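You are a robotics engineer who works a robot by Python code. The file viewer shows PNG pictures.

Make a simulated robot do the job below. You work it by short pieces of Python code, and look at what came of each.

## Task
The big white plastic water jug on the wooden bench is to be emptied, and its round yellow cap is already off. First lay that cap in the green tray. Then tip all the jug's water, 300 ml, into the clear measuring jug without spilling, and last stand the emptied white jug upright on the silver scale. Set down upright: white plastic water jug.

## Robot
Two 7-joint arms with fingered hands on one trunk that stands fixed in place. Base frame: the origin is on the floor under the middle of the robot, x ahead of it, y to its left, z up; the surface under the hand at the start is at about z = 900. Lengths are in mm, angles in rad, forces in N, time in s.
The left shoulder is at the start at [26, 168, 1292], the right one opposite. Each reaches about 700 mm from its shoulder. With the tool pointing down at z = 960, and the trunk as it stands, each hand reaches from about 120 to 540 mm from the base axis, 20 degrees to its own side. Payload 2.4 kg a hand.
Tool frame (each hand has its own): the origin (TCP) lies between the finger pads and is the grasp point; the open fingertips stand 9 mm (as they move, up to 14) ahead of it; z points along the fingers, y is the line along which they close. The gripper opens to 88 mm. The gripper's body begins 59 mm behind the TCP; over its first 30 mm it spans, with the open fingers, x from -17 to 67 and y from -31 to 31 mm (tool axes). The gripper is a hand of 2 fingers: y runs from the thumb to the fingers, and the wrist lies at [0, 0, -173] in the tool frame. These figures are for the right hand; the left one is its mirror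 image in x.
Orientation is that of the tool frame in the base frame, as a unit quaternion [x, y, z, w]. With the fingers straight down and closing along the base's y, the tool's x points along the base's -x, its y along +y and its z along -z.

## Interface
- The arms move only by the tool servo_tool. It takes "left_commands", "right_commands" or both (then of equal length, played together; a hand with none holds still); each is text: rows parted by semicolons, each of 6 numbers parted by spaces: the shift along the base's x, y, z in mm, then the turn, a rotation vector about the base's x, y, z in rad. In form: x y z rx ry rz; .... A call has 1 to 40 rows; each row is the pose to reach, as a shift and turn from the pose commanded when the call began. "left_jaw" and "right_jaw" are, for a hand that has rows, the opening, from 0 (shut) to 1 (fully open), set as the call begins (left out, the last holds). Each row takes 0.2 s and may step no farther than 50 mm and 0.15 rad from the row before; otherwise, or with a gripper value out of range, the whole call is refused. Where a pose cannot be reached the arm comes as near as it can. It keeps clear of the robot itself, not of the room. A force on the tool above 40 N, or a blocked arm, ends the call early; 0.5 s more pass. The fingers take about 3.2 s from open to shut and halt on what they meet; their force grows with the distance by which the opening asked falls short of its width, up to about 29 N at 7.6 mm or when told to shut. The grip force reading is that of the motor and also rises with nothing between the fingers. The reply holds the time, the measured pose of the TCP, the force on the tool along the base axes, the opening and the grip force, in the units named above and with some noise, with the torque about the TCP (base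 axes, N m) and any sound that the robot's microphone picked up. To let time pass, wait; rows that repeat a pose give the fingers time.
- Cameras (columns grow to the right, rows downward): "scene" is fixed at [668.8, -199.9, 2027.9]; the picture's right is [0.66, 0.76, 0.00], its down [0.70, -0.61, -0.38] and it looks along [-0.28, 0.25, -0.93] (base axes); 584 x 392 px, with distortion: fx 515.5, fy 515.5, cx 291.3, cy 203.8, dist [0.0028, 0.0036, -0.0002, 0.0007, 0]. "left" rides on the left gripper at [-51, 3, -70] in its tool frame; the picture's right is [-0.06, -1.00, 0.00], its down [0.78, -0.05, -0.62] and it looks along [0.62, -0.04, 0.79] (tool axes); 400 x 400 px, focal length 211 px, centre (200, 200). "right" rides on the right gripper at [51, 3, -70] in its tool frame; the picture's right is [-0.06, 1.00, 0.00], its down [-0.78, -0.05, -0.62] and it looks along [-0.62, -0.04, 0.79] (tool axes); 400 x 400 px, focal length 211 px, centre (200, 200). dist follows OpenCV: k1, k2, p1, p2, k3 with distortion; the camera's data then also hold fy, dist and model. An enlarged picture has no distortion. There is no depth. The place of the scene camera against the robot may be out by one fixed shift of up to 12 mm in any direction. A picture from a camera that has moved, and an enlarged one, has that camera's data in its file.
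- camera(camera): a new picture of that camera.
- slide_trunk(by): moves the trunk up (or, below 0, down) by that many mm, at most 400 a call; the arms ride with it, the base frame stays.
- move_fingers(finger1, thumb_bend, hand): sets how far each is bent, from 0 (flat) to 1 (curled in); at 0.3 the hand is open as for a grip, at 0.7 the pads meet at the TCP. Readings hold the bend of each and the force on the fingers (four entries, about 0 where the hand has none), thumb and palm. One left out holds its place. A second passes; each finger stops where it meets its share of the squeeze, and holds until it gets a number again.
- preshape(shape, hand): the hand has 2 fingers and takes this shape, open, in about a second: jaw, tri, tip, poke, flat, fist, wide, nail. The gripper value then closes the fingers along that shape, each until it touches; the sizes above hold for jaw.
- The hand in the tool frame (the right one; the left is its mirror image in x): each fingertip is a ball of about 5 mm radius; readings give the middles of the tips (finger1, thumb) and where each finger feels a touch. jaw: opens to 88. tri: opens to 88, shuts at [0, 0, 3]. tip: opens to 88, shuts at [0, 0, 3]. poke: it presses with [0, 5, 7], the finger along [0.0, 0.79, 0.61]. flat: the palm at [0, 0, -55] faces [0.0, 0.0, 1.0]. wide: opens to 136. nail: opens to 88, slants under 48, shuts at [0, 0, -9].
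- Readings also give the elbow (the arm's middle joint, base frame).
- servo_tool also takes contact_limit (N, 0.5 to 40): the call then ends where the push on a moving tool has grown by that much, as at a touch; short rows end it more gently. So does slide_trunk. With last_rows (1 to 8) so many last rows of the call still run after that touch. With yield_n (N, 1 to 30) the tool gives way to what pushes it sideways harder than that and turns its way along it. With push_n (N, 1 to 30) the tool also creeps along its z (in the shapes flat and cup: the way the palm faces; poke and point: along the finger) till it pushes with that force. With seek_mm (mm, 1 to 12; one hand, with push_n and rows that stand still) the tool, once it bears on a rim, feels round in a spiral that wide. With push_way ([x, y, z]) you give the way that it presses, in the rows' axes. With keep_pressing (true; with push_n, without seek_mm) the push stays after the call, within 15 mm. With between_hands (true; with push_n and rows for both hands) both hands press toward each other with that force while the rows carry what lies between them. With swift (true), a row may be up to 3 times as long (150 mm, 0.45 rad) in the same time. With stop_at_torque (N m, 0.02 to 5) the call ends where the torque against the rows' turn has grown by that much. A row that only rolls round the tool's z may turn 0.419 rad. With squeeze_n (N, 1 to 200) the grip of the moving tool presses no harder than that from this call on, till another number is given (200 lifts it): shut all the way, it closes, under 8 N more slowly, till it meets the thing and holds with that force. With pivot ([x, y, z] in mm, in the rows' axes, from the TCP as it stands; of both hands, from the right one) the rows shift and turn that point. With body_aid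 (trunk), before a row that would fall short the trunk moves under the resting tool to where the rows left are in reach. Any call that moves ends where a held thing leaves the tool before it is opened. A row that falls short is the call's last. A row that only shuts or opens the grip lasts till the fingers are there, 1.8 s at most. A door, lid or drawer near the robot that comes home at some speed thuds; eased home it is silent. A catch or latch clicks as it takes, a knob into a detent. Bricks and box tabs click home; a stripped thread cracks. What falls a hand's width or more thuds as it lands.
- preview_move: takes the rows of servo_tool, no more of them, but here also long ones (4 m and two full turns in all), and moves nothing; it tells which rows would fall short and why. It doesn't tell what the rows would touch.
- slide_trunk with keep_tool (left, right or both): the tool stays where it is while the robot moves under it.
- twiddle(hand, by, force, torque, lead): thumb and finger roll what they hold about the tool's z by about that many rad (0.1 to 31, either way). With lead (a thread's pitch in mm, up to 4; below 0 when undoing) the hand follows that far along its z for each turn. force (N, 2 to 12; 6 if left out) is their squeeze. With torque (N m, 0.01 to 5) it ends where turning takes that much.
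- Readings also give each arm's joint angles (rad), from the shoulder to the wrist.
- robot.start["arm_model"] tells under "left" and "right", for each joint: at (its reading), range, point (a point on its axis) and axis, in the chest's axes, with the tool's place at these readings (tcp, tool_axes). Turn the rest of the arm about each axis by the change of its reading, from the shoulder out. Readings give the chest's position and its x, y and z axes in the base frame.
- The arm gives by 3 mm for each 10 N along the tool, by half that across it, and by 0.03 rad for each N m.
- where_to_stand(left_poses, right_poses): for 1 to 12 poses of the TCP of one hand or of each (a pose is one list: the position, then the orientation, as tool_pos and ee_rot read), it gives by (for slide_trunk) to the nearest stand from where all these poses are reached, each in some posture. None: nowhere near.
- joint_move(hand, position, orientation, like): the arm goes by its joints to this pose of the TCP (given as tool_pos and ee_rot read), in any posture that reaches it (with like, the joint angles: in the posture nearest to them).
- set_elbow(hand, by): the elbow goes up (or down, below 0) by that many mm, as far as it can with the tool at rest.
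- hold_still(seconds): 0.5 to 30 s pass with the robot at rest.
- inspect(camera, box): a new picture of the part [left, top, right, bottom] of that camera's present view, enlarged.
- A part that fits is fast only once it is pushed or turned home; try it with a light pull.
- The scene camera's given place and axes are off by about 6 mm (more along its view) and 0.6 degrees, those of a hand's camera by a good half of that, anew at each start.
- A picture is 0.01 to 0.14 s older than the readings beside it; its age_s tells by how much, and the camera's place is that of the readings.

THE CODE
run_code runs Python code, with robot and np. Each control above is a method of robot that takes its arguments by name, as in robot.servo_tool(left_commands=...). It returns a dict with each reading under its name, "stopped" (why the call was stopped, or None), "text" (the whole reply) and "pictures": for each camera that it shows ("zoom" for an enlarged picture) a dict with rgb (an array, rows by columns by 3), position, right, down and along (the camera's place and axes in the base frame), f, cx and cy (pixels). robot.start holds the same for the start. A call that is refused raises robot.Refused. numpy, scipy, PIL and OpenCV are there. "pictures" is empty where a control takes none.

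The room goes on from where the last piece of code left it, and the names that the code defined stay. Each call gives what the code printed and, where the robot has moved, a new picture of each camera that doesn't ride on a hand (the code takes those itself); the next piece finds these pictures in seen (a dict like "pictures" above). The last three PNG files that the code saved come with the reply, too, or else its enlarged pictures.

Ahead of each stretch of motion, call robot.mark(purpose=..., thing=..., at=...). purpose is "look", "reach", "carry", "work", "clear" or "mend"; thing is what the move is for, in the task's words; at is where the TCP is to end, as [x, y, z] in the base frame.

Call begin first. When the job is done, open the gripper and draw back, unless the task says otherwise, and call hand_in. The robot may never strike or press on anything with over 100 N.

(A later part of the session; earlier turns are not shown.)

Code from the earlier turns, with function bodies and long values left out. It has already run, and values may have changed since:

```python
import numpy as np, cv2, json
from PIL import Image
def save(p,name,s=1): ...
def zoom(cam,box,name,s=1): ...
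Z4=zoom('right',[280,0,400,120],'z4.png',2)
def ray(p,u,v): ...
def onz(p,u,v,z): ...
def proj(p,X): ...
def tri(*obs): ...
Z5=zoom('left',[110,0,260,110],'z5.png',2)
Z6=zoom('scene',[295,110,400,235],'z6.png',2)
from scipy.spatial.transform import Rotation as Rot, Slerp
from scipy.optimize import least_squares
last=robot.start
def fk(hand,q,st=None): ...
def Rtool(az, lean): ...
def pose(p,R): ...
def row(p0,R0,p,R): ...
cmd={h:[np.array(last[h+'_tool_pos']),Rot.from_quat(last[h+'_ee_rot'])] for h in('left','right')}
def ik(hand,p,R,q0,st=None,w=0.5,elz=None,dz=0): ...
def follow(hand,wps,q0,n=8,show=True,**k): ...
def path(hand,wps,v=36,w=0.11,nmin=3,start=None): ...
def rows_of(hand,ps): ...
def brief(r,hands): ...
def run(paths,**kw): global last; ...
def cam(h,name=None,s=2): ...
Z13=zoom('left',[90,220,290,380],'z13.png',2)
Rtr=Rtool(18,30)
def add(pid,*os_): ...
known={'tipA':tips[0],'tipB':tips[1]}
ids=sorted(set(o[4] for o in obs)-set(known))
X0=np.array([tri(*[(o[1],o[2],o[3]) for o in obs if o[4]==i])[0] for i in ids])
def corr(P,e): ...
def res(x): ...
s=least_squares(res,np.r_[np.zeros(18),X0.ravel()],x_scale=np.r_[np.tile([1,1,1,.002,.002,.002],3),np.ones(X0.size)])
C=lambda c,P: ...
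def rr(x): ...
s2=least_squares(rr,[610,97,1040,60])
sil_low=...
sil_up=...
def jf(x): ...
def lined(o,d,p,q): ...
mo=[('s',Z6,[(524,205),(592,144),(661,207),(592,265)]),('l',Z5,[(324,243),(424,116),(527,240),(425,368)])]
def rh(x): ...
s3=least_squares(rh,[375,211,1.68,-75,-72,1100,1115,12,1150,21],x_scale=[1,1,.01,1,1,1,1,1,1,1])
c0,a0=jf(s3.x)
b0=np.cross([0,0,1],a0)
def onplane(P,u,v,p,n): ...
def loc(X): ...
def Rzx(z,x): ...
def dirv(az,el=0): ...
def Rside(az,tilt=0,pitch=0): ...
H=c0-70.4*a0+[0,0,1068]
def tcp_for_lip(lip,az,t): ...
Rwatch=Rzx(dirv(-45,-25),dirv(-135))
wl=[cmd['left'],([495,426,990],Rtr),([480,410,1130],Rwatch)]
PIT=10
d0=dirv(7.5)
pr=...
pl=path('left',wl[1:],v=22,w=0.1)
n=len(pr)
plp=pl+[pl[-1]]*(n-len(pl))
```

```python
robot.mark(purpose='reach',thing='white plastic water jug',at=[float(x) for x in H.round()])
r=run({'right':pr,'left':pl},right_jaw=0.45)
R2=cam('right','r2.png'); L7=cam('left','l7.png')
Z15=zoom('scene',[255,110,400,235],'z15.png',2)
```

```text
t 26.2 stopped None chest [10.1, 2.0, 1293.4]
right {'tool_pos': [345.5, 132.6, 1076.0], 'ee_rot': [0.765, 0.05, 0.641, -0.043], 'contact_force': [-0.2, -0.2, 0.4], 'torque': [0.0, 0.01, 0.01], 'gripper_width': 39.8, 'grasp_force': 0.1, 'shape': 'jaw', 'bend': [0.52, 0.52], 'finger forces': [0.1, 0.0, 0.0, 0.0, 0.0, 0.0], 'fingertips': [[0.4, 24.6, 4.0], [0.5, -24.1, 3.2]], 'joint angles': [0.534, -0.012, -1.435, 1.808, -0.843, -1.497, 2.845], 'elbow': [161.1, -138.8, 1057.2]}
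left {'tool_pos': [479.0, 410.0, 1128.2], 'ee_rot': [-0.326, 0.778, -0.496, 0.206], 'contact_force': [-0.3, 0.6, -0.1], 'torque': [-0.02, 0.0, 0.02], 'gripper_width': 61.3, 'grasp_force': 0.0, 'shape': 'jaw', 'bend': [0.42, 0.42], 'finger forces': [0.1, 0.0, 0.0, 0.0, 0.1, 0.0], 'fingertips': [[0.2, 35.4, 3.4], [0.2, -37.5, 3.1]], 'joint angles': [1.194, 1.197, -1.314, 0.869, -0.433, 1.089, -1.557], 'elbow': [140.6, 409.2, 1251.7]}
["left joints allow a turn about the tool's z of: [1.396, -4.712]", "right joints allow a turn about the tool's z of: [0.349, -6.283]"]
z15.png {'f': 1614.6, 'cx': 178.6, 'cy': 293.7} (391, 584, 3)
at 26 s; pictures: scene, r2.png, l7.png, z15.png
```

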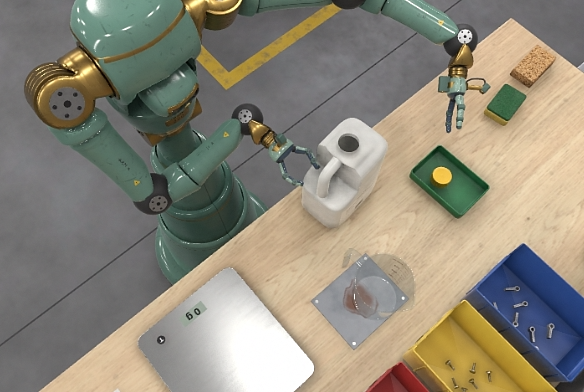

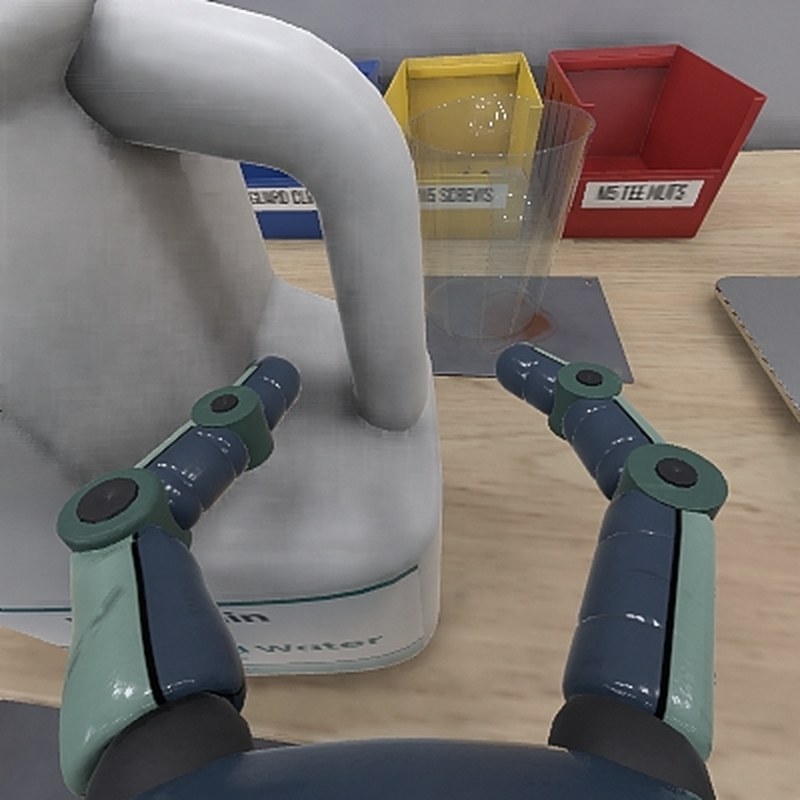

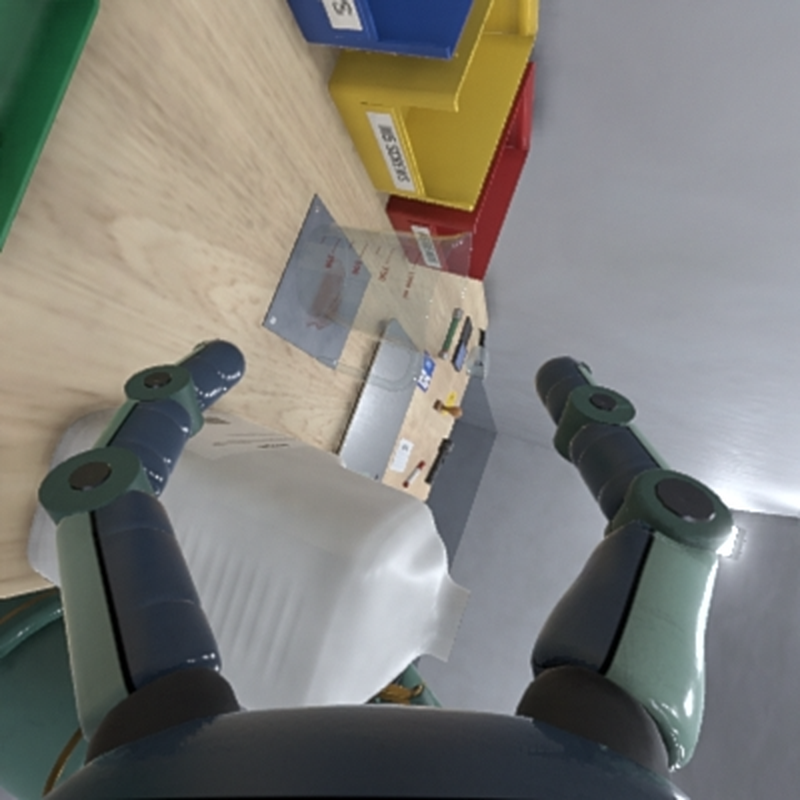

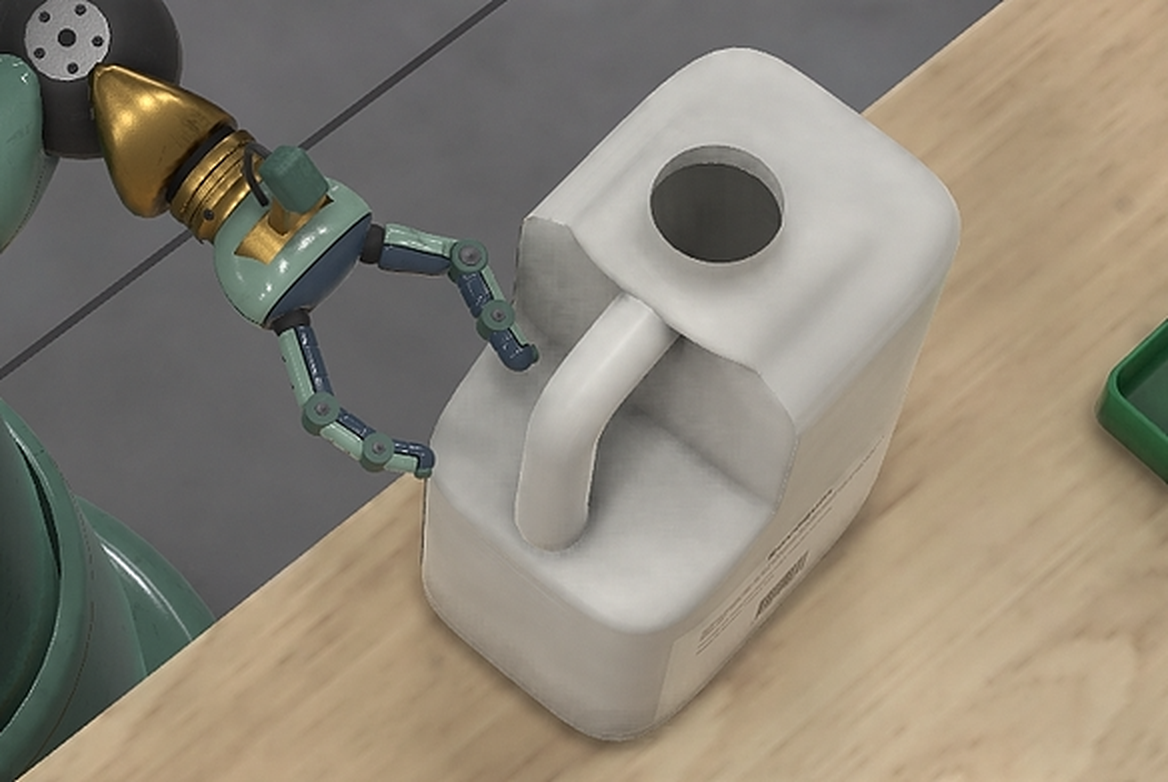

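```python
p,R=np.array(last['right_tool_pos']),Rot.from_quat(last['right_ee_rot'])
rt=p+R.apply([[0,24.7,3.3],[0,-25,3.1]]); print(proj(C('r',R2),rt)*2,proj(R2,rt)*2,proj(C('s',Z15),rt)*2)
add('rA',('r',R2,520,368),('s',Z15,420,458)); add('rB',('r',R2,276,380),('s',Z15,516,355)); known.update(rA=rt[0],rB=rt[1])
add('d4',('r',R2,588,283)); add('d2',('l',L7,274,321)); add('d3',('l',L7,319,210))
s=least_squares(res,s.x,x_scale=np.r_[np.tile([1,1,1,.002,.002,.002],3),np.ones(X0.size)])
E=dict(zip('slr',s.x[:18].reshape(3,6))); print(E,dict(zip(ids,s.x[18:].reshape(-1,3))),np.abs(s.fun).max())
print(proj(C('r',R2),rt)*2,proj(C('s',Z15),rt)*2)
sil_low.append(('r',R2,[(328,260),(340,320),(352,380),(422,260),(424,320),(425,380)]))
sil_up.append(('r',R2,[(180,150),(240,160),(250,13)]))
s3=least_squares(rh,s3.x,x_scale=[1,1,.01,1,1,1,1,1,1,1]); print(s3.x,np.degrees(s3.x[2]),s3.fun.round(1))
c0,a0=jf(s3.x); b0=np.cross([0,0,1],a0); H=c0+a0*(s3.x[3]*.3+s3.x[4]*.7)+[0,0,1068]; print(H)
s2=least_squares(rr,s2.x); print('rim',s2.x)
print('red bin',onz(C('r',R2),695/2,236/2,900),onplane(C('r',R2),767/2,97/2,onz(C('r',R2),695/2,236/2,900),np.array([0,1,0])),onplane(C('r',R2),730/2,168/2,onz(C('r',R2),695/2,236/2,900),np.array([0,1,0])))
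Z16=zoom('left',[110,60,290,240],'z16.png',2)
```

```text
[[532.261 364.851]
 [285.43  378.135]] [[524.471 364.962]
 [287.456 378.022]] [[417.03  457.006]
 [514.425 354.297]]
{'s': array([  4.905,  -5.417, -10.779,   0.001,   0.001,  -0.003]), 'l': array([2.89 , 1.108, 0.064, 0.004, 0.   , 0.003]), 'r': array([ 1.246, -0.41 ,  2.531,  0.002,  0.003, -0.007])} {'T': array([ 382.826, -305.961,  927.054]), 'cap': array([370.217, -54.257, 920.575]), 'd1': array([533.766,  -0.163, 903.594]), 'd2': array([533.247, 149.259, 902.955]), 'd3': array([652.907, 149.862, 903.598]), 'd4': array([653.591,   0.513, 903.461]), 'mouth': array([ 374.275,  211.738, 1154.065])} 2.9364579893466036
[[520.771 367.871]
 [276.84  379.517]] [[418.051 458.033]
 [516.107 355.864]]
[ 373.727  211.986    1.694  -69.956  -70.102 1113.545 1120.759   11.522
 1153.745   21.298] 97.08153351321164 [ 0.   0.2  1.1  0.6  0.6  0.2  0.5 -0.4 -0.2 -0.8  0.7 -0.   0.3  0.2
  0.2 -0.3  0.   0.1 -1.  -0.4  0.3  0.2  0.   0.6 -0.2 -0.4 -1.3 -1.7
  0.4  0.5  0.5 -0.6 -0.5  0.5  0.3 -0.6  0.4  0.3 -0.3  0.   0.1  0.4
 -0.3 -0.5]
[ 382.364  142.462 1068.   ]
rim [ 609.432  101.819 1049.834   58.935]
red bin [ 752.247 -124.013  900.   ] [ 745.305 -124.013 1024.9  ] [ 748.791 -124.013  968.574]
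z16.png {'f': 469.4, 'cx': 200.0, 'cy': 311.1} (400, 400, 3)
at 26 s; pictures: z16.png
```

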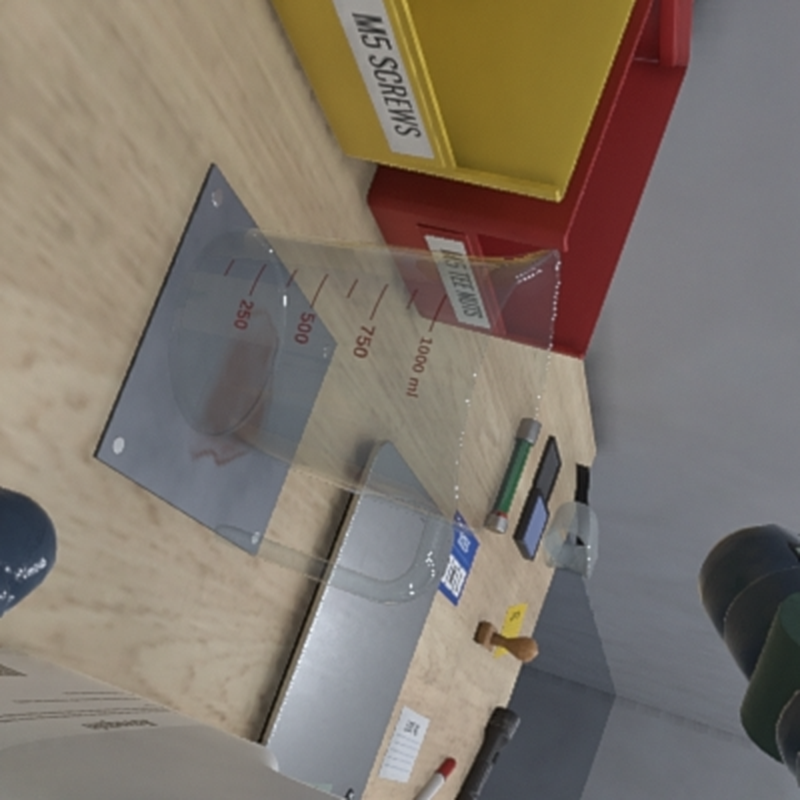

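```python
Rg=Rside(7.2,0,PIT); zt=Rg.apply([0,0,1])
G=H-2.0*zt-1.0*a0+[0.7,0.2,-0.5]
robot.mark(purpose='reach',thing='white plastic water jug',at=[float(x) for x in G.round()])
ps=path('right',[(G-20*zt-0.7*a0,Rg),(G,Rg)],v=9)
r=run({'right':ps})
R3=cam('right','r3.png'); Z17=zoom('scene',[285,135,365,205],'z17.png',2)
p,R=np.array(last['right_tool_pos']),Rot.from_quat(last['right_ee_rot']); print('H in tool',R.inv().apply(H-p))
```

```text
t 28.4 stopped None chest [10.1, 1.7, 1293.0]
right {'tool_pos': [380.1, 141.4, 1068.0], 'ee_rot': [0.765, 0.051, 0.641, -0.044], 'contact_force': [0.5, -0.5, 0.3], 'torque': [0.0, -0.04, 0.07], 'gripper_width': 39.6, 'grasp_force': 0.0, 'shape': 'jaw', 'bend': [0.52, 0.52], 'finger forces': [0.1, 0.1, 0.1, 0.1, 1.4, 0.0], 'fingertips': [[0.4, 24.6, 4.0], [0.5, -24.1, 3.2]], 'touch': [None, [0.6, -44.4, -31.3]], 'joint angles': [0.483, -0.068, -1.288, 1.672, -0.873, -1.319, 2.808], 'elbow': [149.2, -121.7, 1055.1]}
["right joints allow a turn about the tool's z of: [0.175, -6.283]"]
z17.png {'f': 2883.9, 'cx': 103.4, 'cy': 384.8} (391, 584, 3)
H in tool [ 0.416 -0.748  2.349]
at 28 s; pictures: scene, r3.png, z17.png
```

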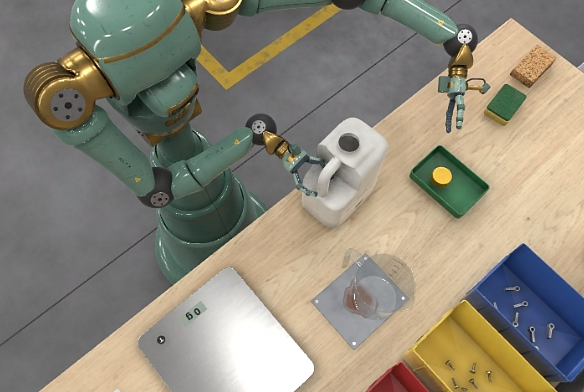

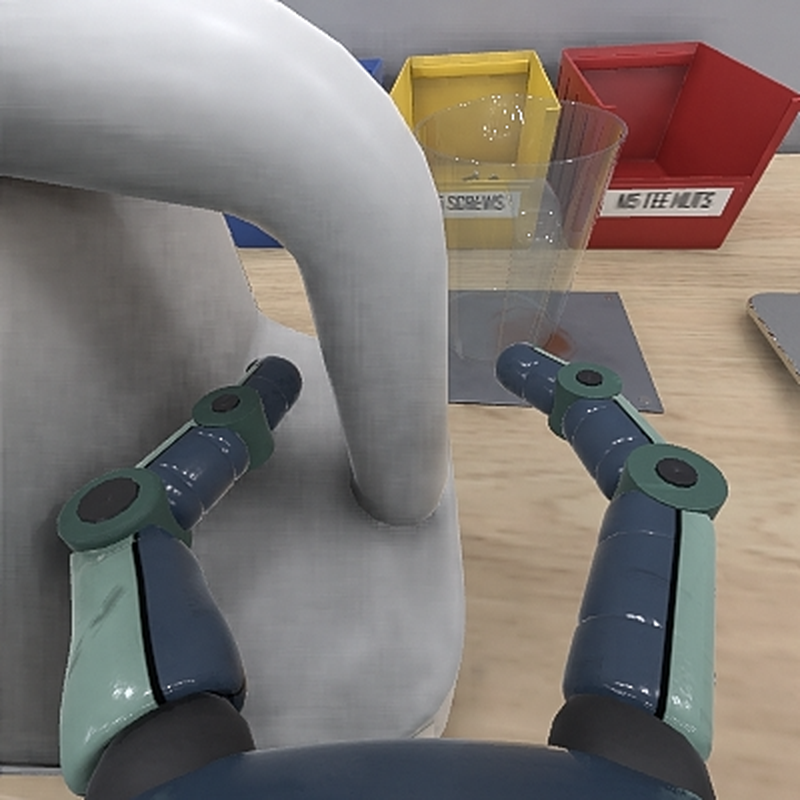

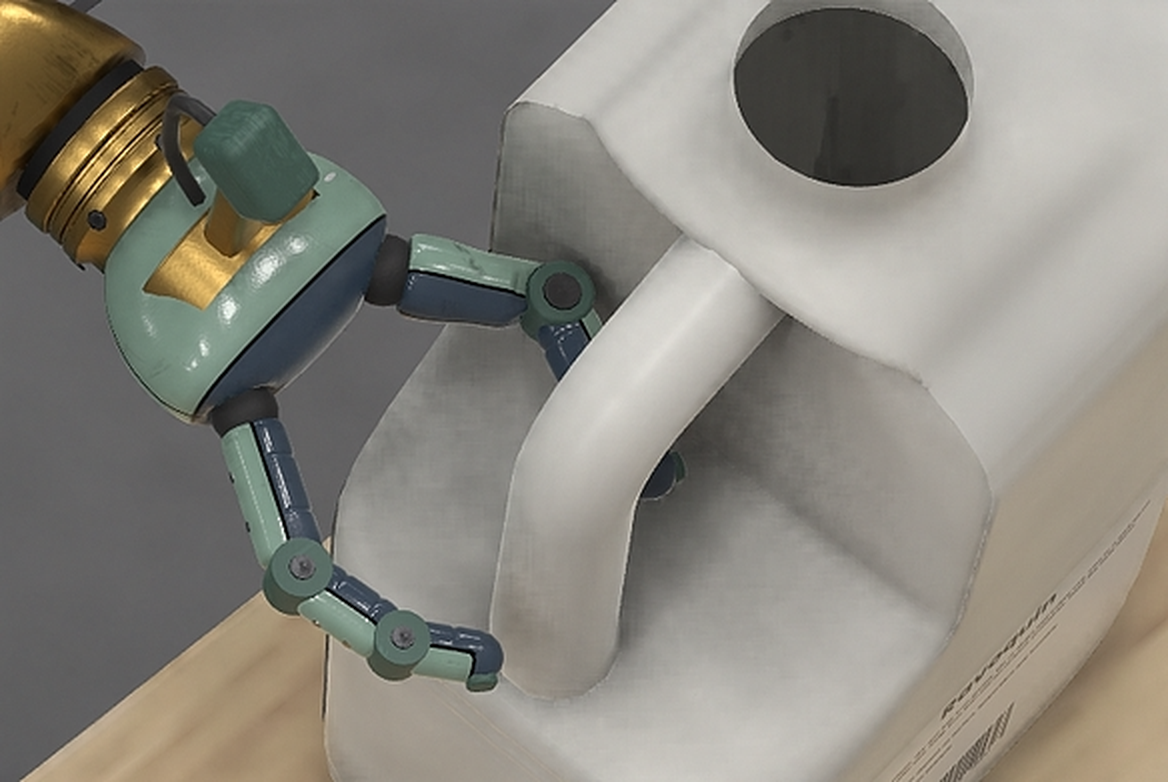

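```python
def draw(P,polys,name,s=2):
    im=np.ascontiguousarray(np.array(Image.fromarray(np.asarray(P['rgb']).astype(np.uint8)).resize((P['rgb'].shape[1]*s,P['rgb'].shape[0]*s),Image.LANCZOS)))
    for X,col in polys:
        uv=proj(P,X)*s
        for a in uv: cv2.circle(im,(int(round(a[0])),int(round(a[1]))),1,col,-1)
    Image.fromarray(im).save(name)
th=np.linspace(0,2*np.pi,48); circ=lambda c,r: np.array(c)+r*np.c_[np.cos(th),np.sin(th),0*th]
sl=[('r',R3,[(317,340),(332,410),(346,465),(447,280),(448,360),(447,450)]),('s',Z17,[(503,540),(495,590),(630,545),(623,605)])]
def rt_(x): return [lined(*ray(C(cc,Pc),u/2,v/2),np.r_[x[:2],1040],np.r_[x[:2],1080])-11.6 for cc,Pc,l in sl for u,v in l]
s4=least_squares(rt_,H[:2]); print(s4.x,s4.fun.round(1),R.inv().apply(np.r_[s4.x,1068]-p))
draw(C('s',Z17),[(circ(c0+[0,0,1153.7],21.3),(255,0,0)),(circ(H,11.5),(255,0,0)),(p+R.apply([[0,24.7,3.3],[0,-25,3.1]]),(255,255,0))],'o1.png')
```

```text
[381.402 144.216] [-0.2  0.4  0.6 -0.3  0.4  1.  -0.   0.4  0.1  0.7] [ 0.287 -2.615  1.643]
at 28 s; pictures: o1.png
```

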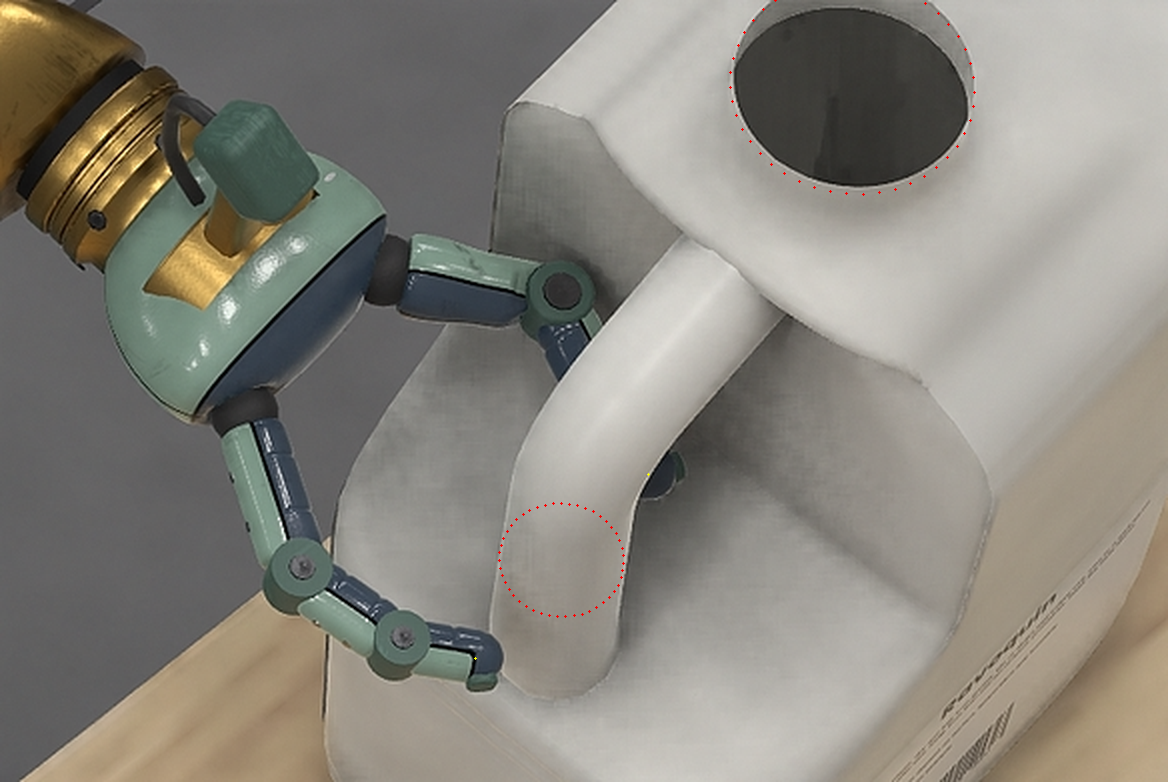

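```python
r=run({'right':[tuple(cmd['right'])]},right_jaw=0.0,squeeze_n=200)
R4=cam('right','r4.png'); Z18=zoom('scene',[285,135,365,205],'z18.png',2)
```

```text
t 30.7 stopped None chest [10.6, 2.4, 1293.0]
right {'tool_pos': [379.4, 141.1, 1069.2], 'ee_rot': [0.765, 0.049, 0.641, -0.042], 'contact_force': [-0.4, 0.4, -2.7], 'mean force': [0.36, 0.42, -0.21], 'torque': [-0.01, 0.0, -0.07], 'gripper_width': 19.9, 'grasp_force': 28.8, 'shape': 'jaw', 'bend': [0.63, 0.61], 'finger forces': [25.5, 0.0, 0.1, 0.0, 26.8, 0.0], 'fingertips': [[0.4, 13.5, 2.8], [0.0, -14.1, 1.5]], 'touch': [[0.0, 11.5, 1.6], [0.2, -12.1, 2.5]], 'joint angles': [0.48, -0.063, -1.288, 1.684, -0.874, -1.325, 2.805], 'elbow': [149.7, -126.1, 1055.2]}
["right joints allow a turn about the tool's z of: [0.175, -6.283]"]
z18.png {'f': 2883.9, 'cx': 103.4, 'cy': 384.8} (391, 584, 3)
at 31 s; pictures: scene, r4.png, z18.png
```

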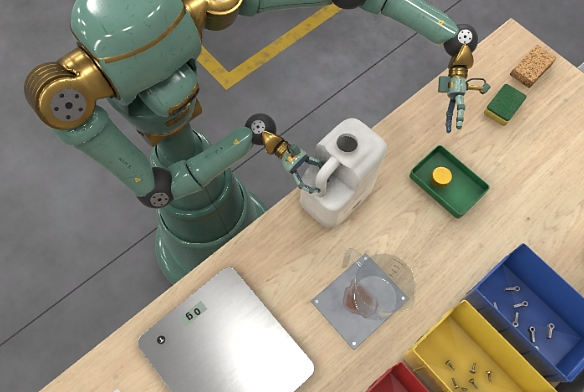

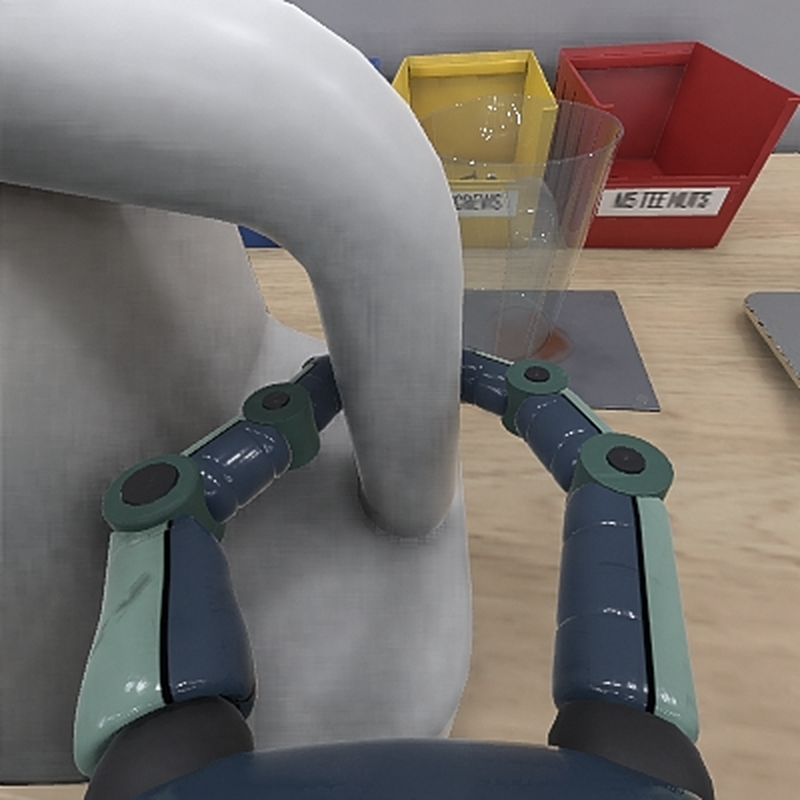

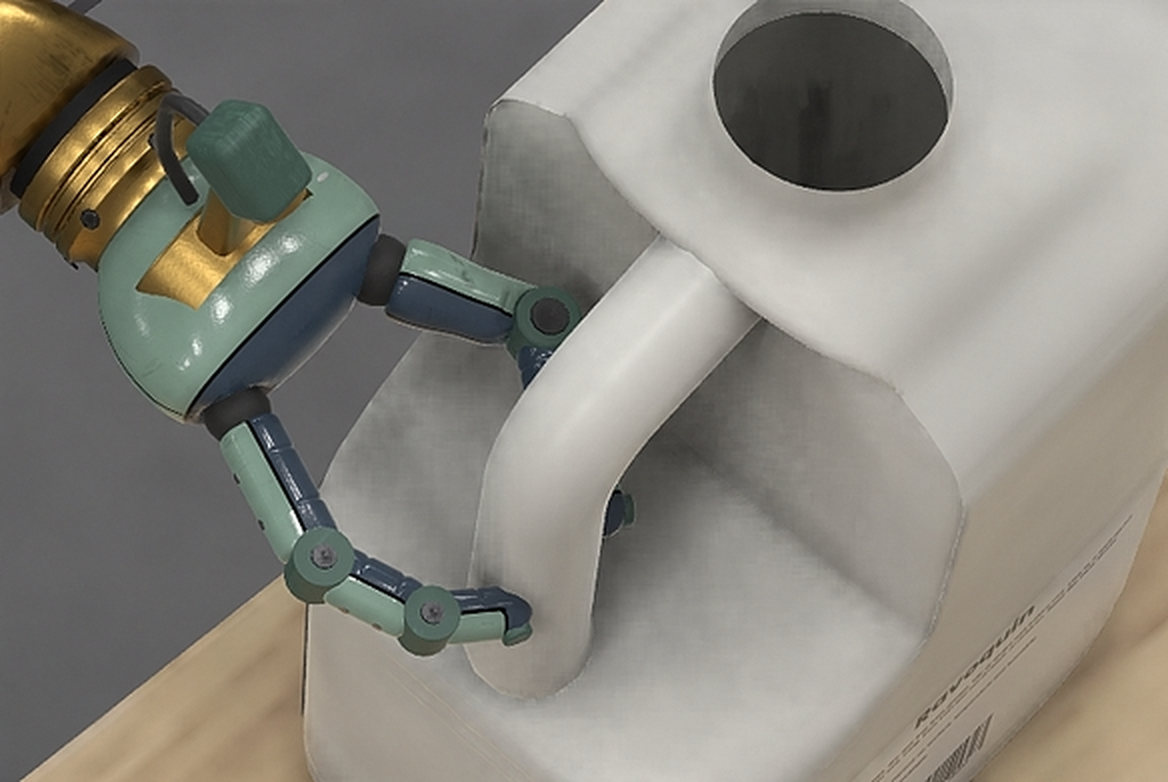

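```python
grip0=(np.array(last['right_tool_pos']),Rot.from_quat(last['right_ee_rot']))
robot.mark(purpose='carry',thing='white plastic water jug',at=[620,20,1215])
ps=path('right',[(G+[0,0,28],Rg)],v=7)
r=run({'right':ps})
R5=cam('right','r5.png'); L8=cam('left','l8.png'); Z19=zoom('scene',[255,100,400,235],'z19.png',2)
```

```text
t 32.6 stopped stopped in row 8 (right hand): the held thing left the tool; the commanded pose is now the measured one chest [10.3, 2.0, 1293.1]
right {'tool_pos': [379.7, 140.1, 1097.4], 'ee_rot': [0.765, 0.051, 0.641, -0.044], 'contact_force': [0.5, -0.7, 0.7], 'torque': [0.02, -0.01, 0.04], 'gripper_width': 10.0, 'grasp_force': 29.0, 'shape': 'jaw', 'bend': [0.75, 0.67], 'finger forces': [0.0, 0.1, 0.1, 0.1, 0.0, 0.0], 'fingertips': [[-0.1, 1.4, -1.5], [-0.1, -2.8, -0.7]], 'joint angles': [0.497, -0.079, -1.253, 1.763, -0.838, -1.363, 2.707], 'elbow': [156.6, -118.7, 1061.7]}
["right joints allow a turn about the tool's z of: [0.349, -6.283]", 'stopped in row 8 (right hand): the held thing left the tool; the commanded pose is now the measured one']
z19.png {'f': 1495.5, 'cx': 187.0, 'cy': 300.9} (391, 584, 3)
at 33 s; pictures: scene, r5.png, l8.png, z19.png
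```

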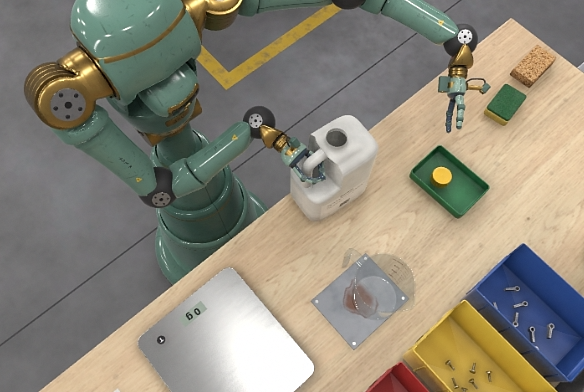

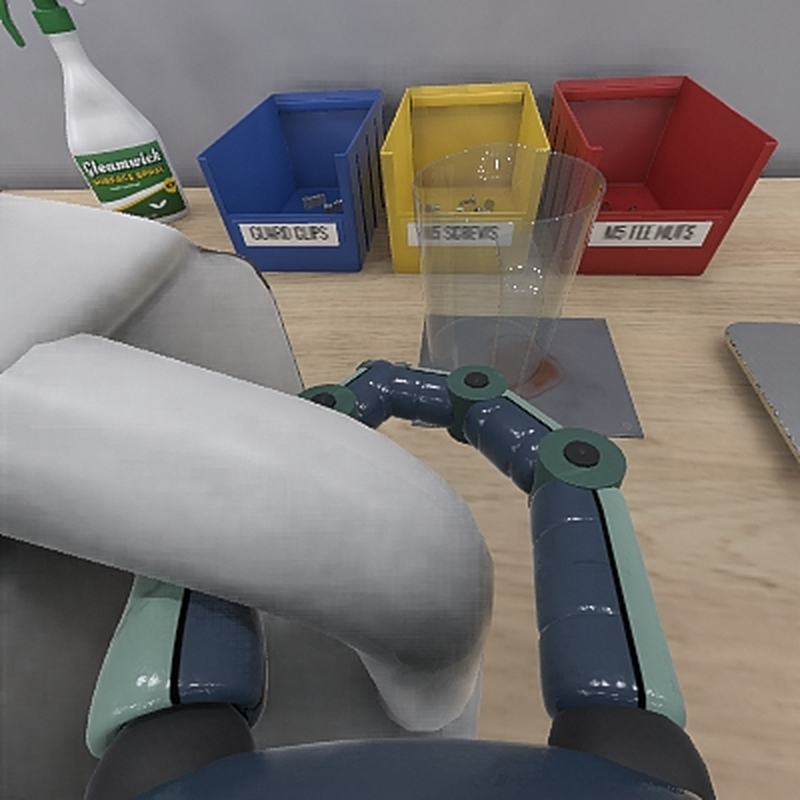

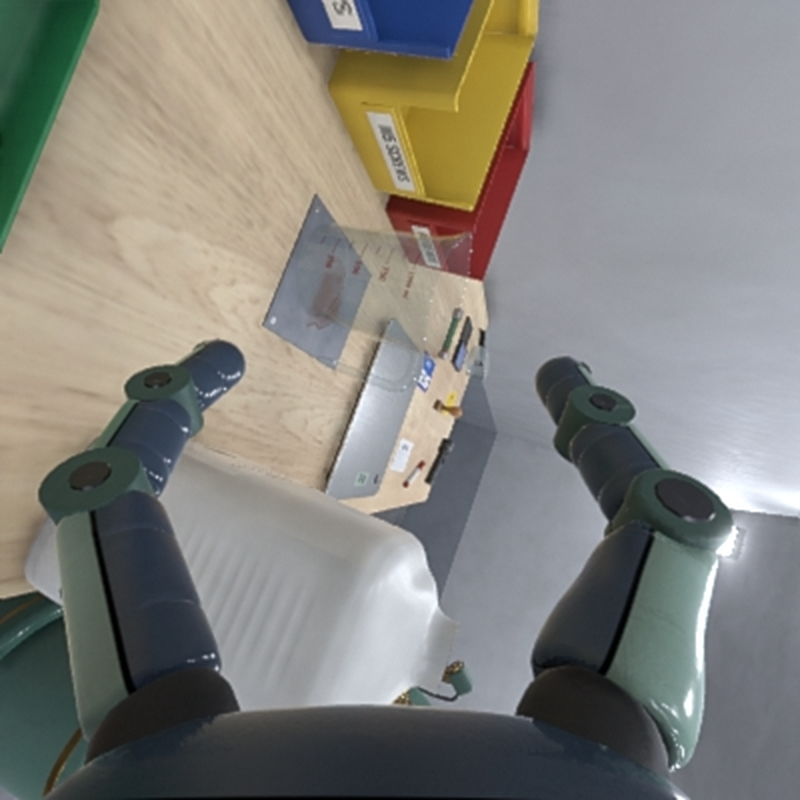

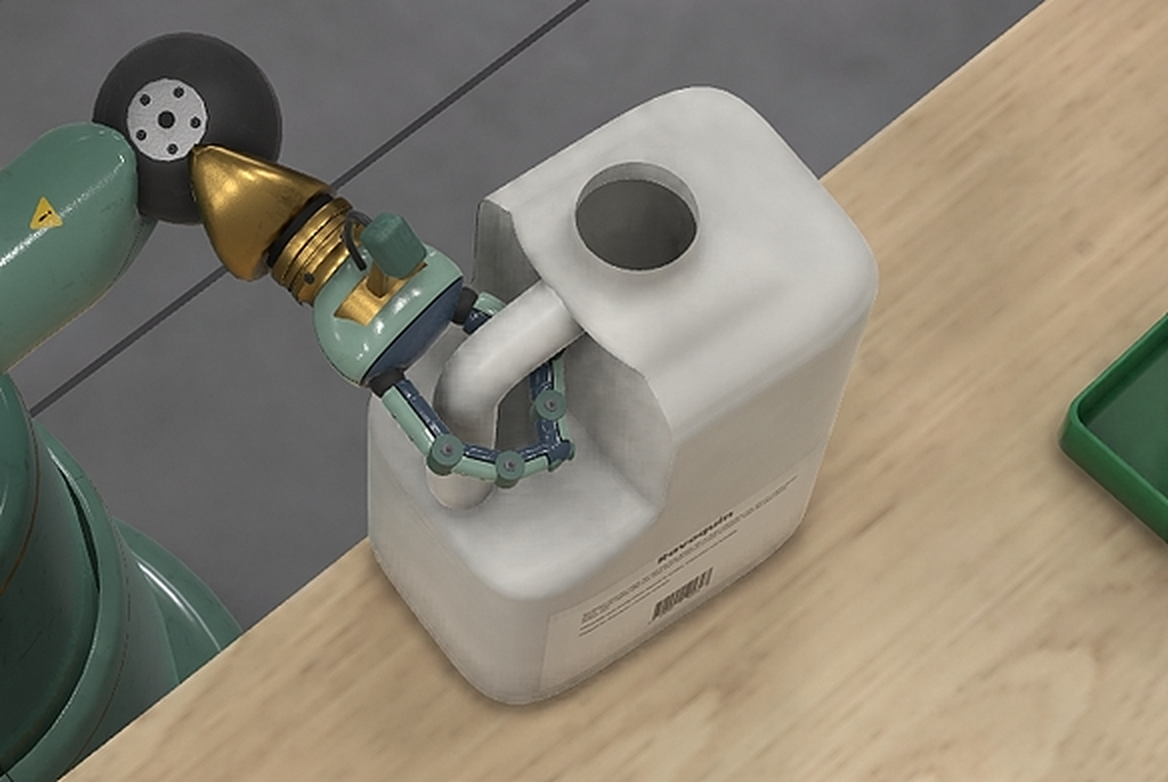

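```python
p,R=np.array(last['right_tool_pos']),Rot.from_quat(last['right_ee_rot'])
Z20=zoom('scene',[275,125,355,195],'z20.png',2)
m=onz(C('s',Z19),637/2,217/2,1153.7); print('mouth',m)
k1=onz(C('s',Z19),482/2,201/2,1107); print('corner',k1)
print('foot',tri((C('s',Z19),455/2,490/2),(C('r',R5),425/2,700/2)))
for uv in [(368,540),(385,585),(470,680),(520,705),(570,688),(780,555)]: print('base',onz(C('s',Z19),uv[0]/2,uv[1]/2,904))
print('edge',onz(C('s',Z19),240/2,635/2,900),onz(C('s',Z19),1040/2,2/2,900))
# finger joints in the tool frame
def intool(P,pp,RR,u,v,x): return RR.inv().apply(onplane(C('r',P),u/2,v/2,pp+RR.apply([x,0,0]),RR.apply([1,0,0]))-pp).round(1)
print([intool(R5,p,R,*a) for a in [(581,453,8),(477,380,6.5),(326,400,6.5)]])
print([intool(R4,*grip0,*a) for a in [(626,460,8),(537,373,6.5),(150,484,9),(275,399,6.5)]])
```

```text
z20.png {'f': 2883.9, 'cx': 159.3, 'cy': 440.5} (391, 584, 3)
mouth [ 349.48   201.551 1153.7  ]
corner [ 291.65   185.029 1107.   ]
foot (array([ 338.791,  132.707, 1011.419]), [1.0, 1.0])
base [298.173 125.644 904.   ]
base [318.012 117.769 904.   ]
base [372.124 116.557 904.   ]
base [393.437 124.71  904.   ]
base [401.212 144.971 904.   ]
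base [414.422 250.103 904.   ]
edge [294.731  59.34  900.   ] [294.558 526.916 900.   ]
[array([  8. ,  26.1, -27.5]), array([ 6.5, 14.7, -7. ]), array([  6.5, -12.1, -11. ])]
[array([  8. ,  29.8, -30.8]), array([ 6.5, 24.3, -8.4]), array([  9. , -31.4, -33. ]), array([  6.5, -20.6, -12.7])]
at 33 s; pictures: z20.png
```

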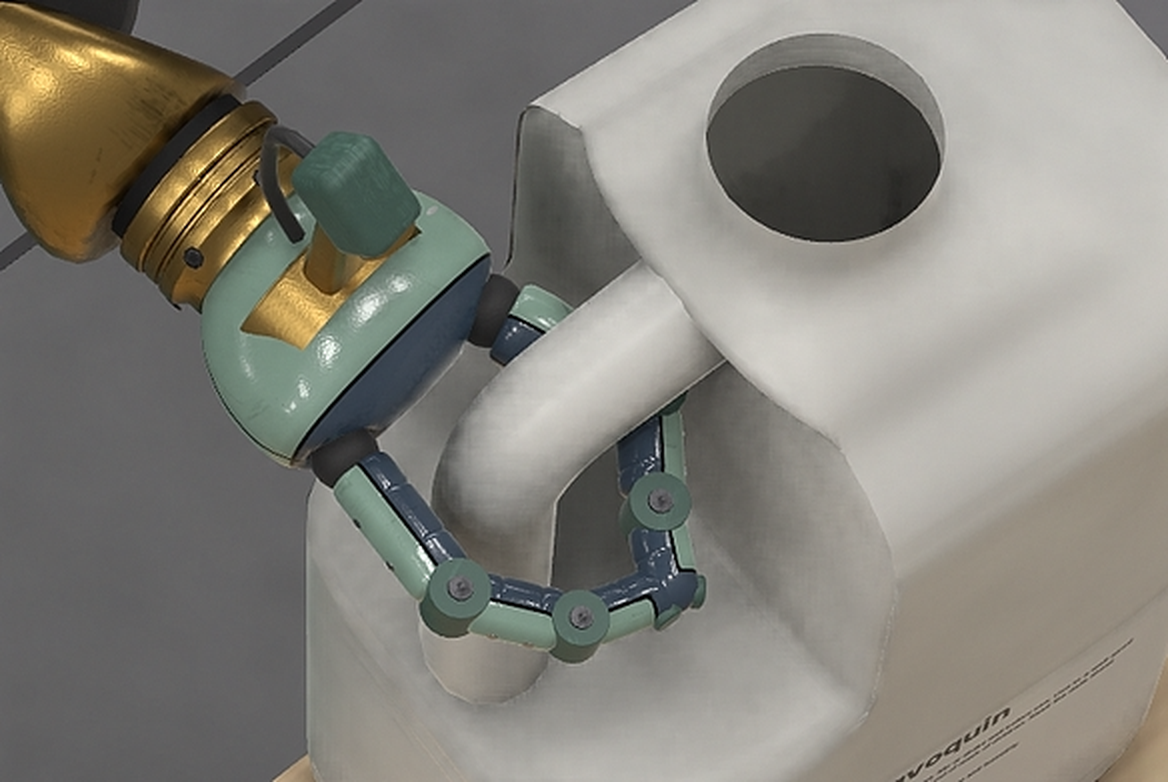

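```python
T=np.array([342.2,131.9,1088]); print(R.inv().apply(T+[0,0,16]-p))
Rg2=Rside(7.2,0,3)
G2=T-Rg2.apply([0,-1,-43])+[0.7,0.5,-0.5]
robot.mark(purpose='mend',thing='white plastic water jug',at=[float(x) for x in G2.round()])
ps=path('right',[(G2,Rg2)],v=8,w=0.06)
print(robot.preview_move(right_commands=rows_of('right',ps))['text'])
r=run({'right':ps},right_jaw=0.33)
R6=cam('right','r6.png')
r=robot.move_fingers(finger1=1.0,hand='right'); last=r; brief(r,['right'])
R7=cam('right','r7.png'); Z21=zoom('scene',[275,125,355,195],'z21.png',2)
```

```text
[ -0.188   3.075 -38.827]
every row is in reach
right fingertips at the last pose, as now bent (base frame): [[387.0, 134.0, 1086.0], [387.0, 143.0, 1085.0]]
t 34.6 stopped None chest [10.3, 2.1, 1293.0]
right {'tool_pos': [383.6, 136.7, 1086.1], 'ee_rot': [0.726, 0.045, 0.685, -0.043], 'contact_force': [1.1, 0.4, -0.1], 'torque': [0.02, 0.0, 0.0], 'gripper_width': 28.6, 'grasp_force': 0.0, 'shape': 'jaw', 'bend': [0.57, 0.57], 'finger forces': [0.0, 0.1, 0.1, 0.0, 0.1, 0.1], 'fingertips': [[0.0, 19.4, 2.8], [-0.3, -19.9, 2.8]], 'joint angles': [0.489, -0.045, -1.295, 1.679, -0.988, -1.29, 2.857], 'elbow': [153.0, -128.6, 1058.7]}
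["right joints allow a turn about the tool's z of: [0.175, -6.283]"]
t 35.4 stopped None chest [10.3, 2.1, 1293.0]
right {'tool_pos': [383.6, 136.5, 1086.2], 'ee_rot': [0.725, 0.045, 0.686, -0.043], 'contact_force': [-0.1, 0.0, -0.3], 'mean force': [-0.17, -0.08, 0.06], 'torque': [0.01, -0.02, 0.01], 'gripper_width': 14.6, 'grasp_force': 0.1, 'shape': 'fingers', 'bend': [0.97, 0.57], 'finger forces': [0.0, 0.0, 0.0, 0.1, 0.1, 0.0], 'fingertips': [[0.2, -13.7, -25.5], [-0.3, -19.9, 2.8]], 'joint angles': [0.489, -0.045, -1.295, 1.681, -0.988, -1.29, 2.857], 'elbow': [153.0, -128.6, 1058.7]}
z21.png {'f': 2883.9, 'cx': 159.3, 'cy': 440.5} (391, 584, 3)
at 35 s; pictures: scene, r6.png, r7.png, z21.png
```

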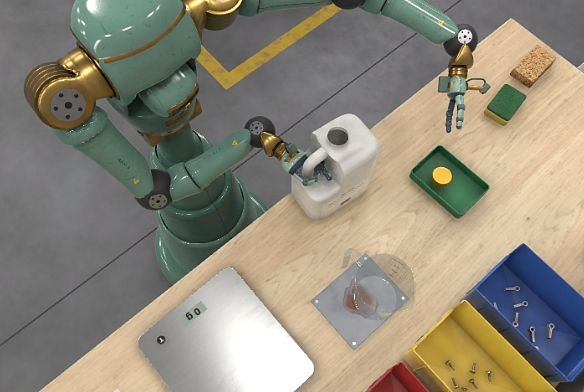

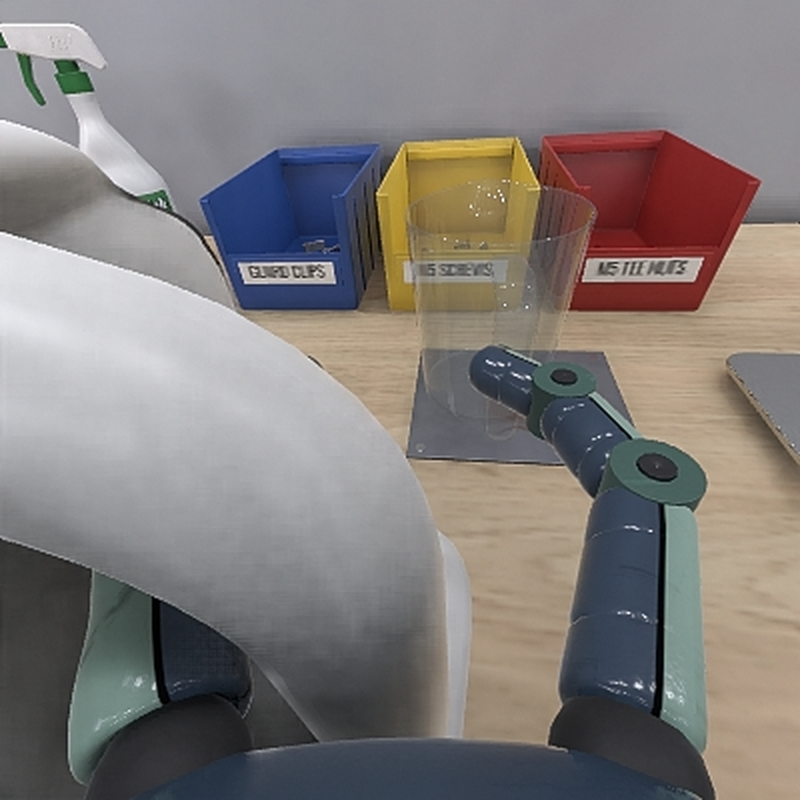

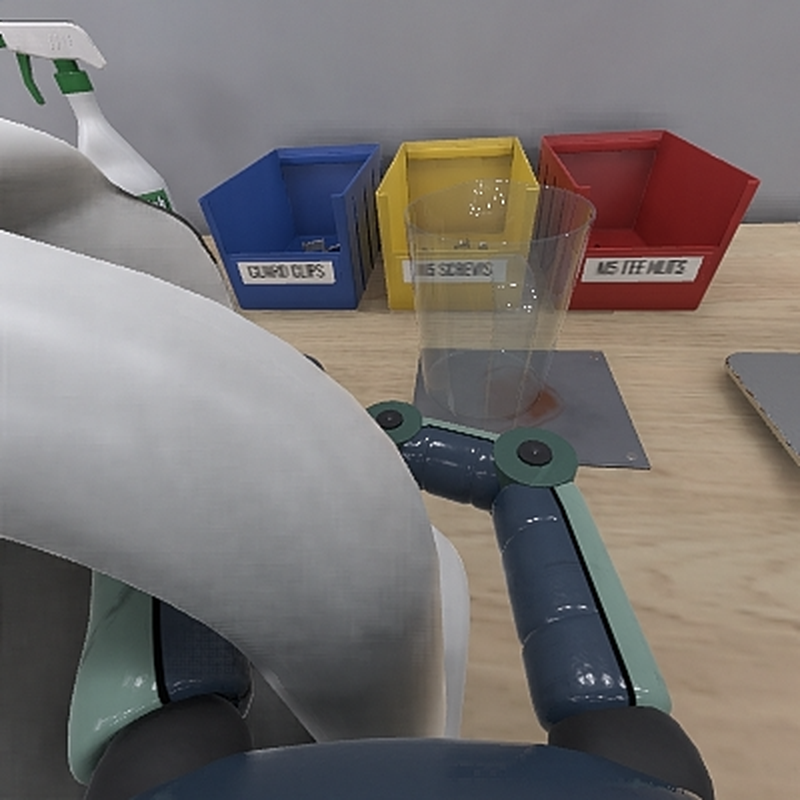

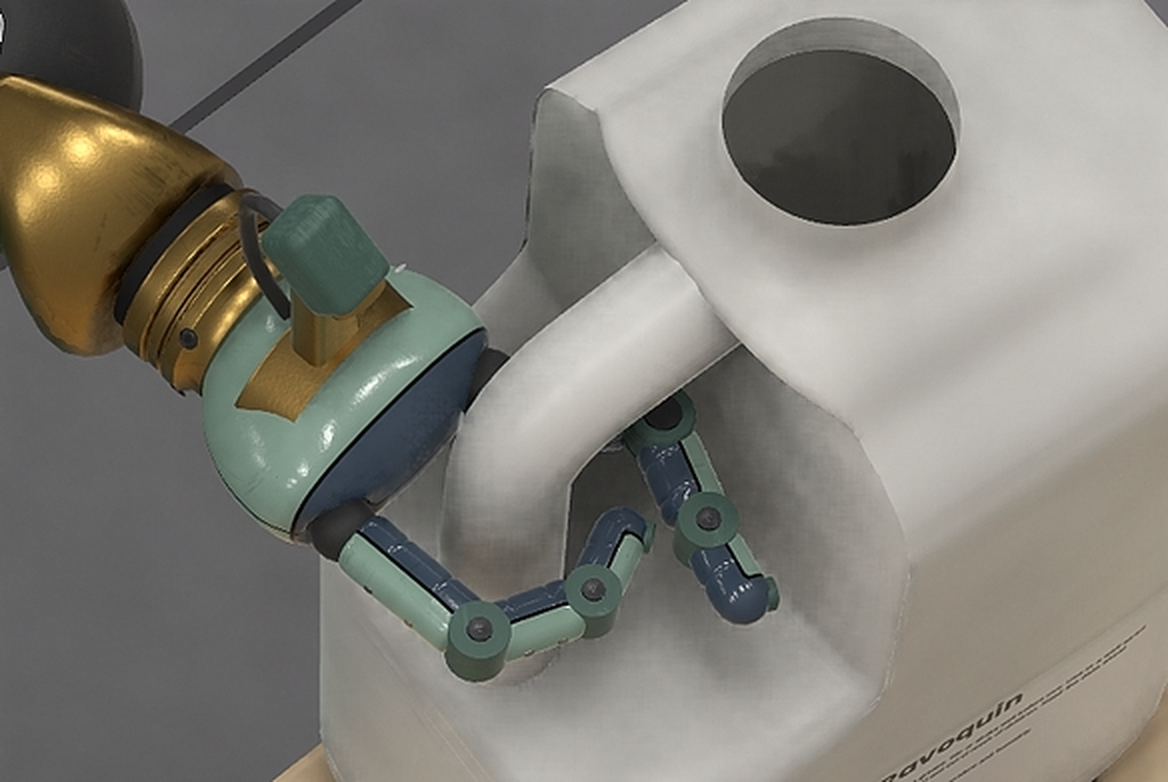

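```python
Z22=zoom('scene',[270,105,400,230],'z22.png',2)
L9=cam('left'); 
m=onz(C('s',Z21),841/2,122/2,1153.7); print('mouth',m)
k1=onz(C('s',Z21),541/2,89/2,1107); k2=onz(C('s',Z21),888/2,690/2,1042); print(k1,k2,np.degrees(np.arctan2(*(k2-k1)[1::-1]))+90)
JA=84.0; JC=np.array([m[0],m[1],0])
def jugpts(front=85):
    t=np.linspace(0,np.pi/2,8); o=[]
    for sa,sb,tt in[(1,1,t),(-1,1,t+np.pi/2),(-1,-1,t+np.pi),(1,-1,t+1.5*np.pi)]:
        o+=list(np.c_[sa*(85-22)+22*np.cos(tt),sb*(59-22)+22*np.sin(tt)])
    o=np.array(o+[o[0]]); d=np.r_[0,np.cumsum(np.linalg.norm(np.diff(o,axis=0),axis=1))]; s_=np.linspace(0,d[-1],100)
    return np.c_[np.interp(s_,d,o[:,0]),np.interp(s_,d,o[:,1])]
O=jugpts()
def ring(z,amin=-999): 
    o=O.copy(); o[:,0]=np.maximum(o[:,0],amin); return np.c_[o,np.full(len(o),z)]
WIRE=np.r_[ring(904),ring(1022),ring(1042,-24),ring(1105,-24),circ([0,0,1153.7],21.3),circ([-70,0,1040],11.5),circ([-70,0,1090],11.5)]
def toW(X,c,az): return Rot.from_euler('z',az,degrees=True).apply(X)+c
draw(C('s',Z22),[(toW(WIRE,JC,JA),(255,0,0))],'o1.png')
draw(C('l',L9),[(toW(WIRE,JC,JA),(255,0,0))],'o2.png')
draw(C('r',R2),[(toW(WIRE,c0,97.1),(255,0,0))],'o3.png')
```

```text
z22.png {'f': 1614.6, 'cx': 155.2, 'cy': 309.4} (391, 584, 3)
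mouth [ 348.731  205.879 1153.7  ]
[ 290.334  189.696 1107.   ] [ 404.176  179.687 1042.   ] 84.97545707435533
at 35 s; pictures: o1.png, o2.png, o3.png
```

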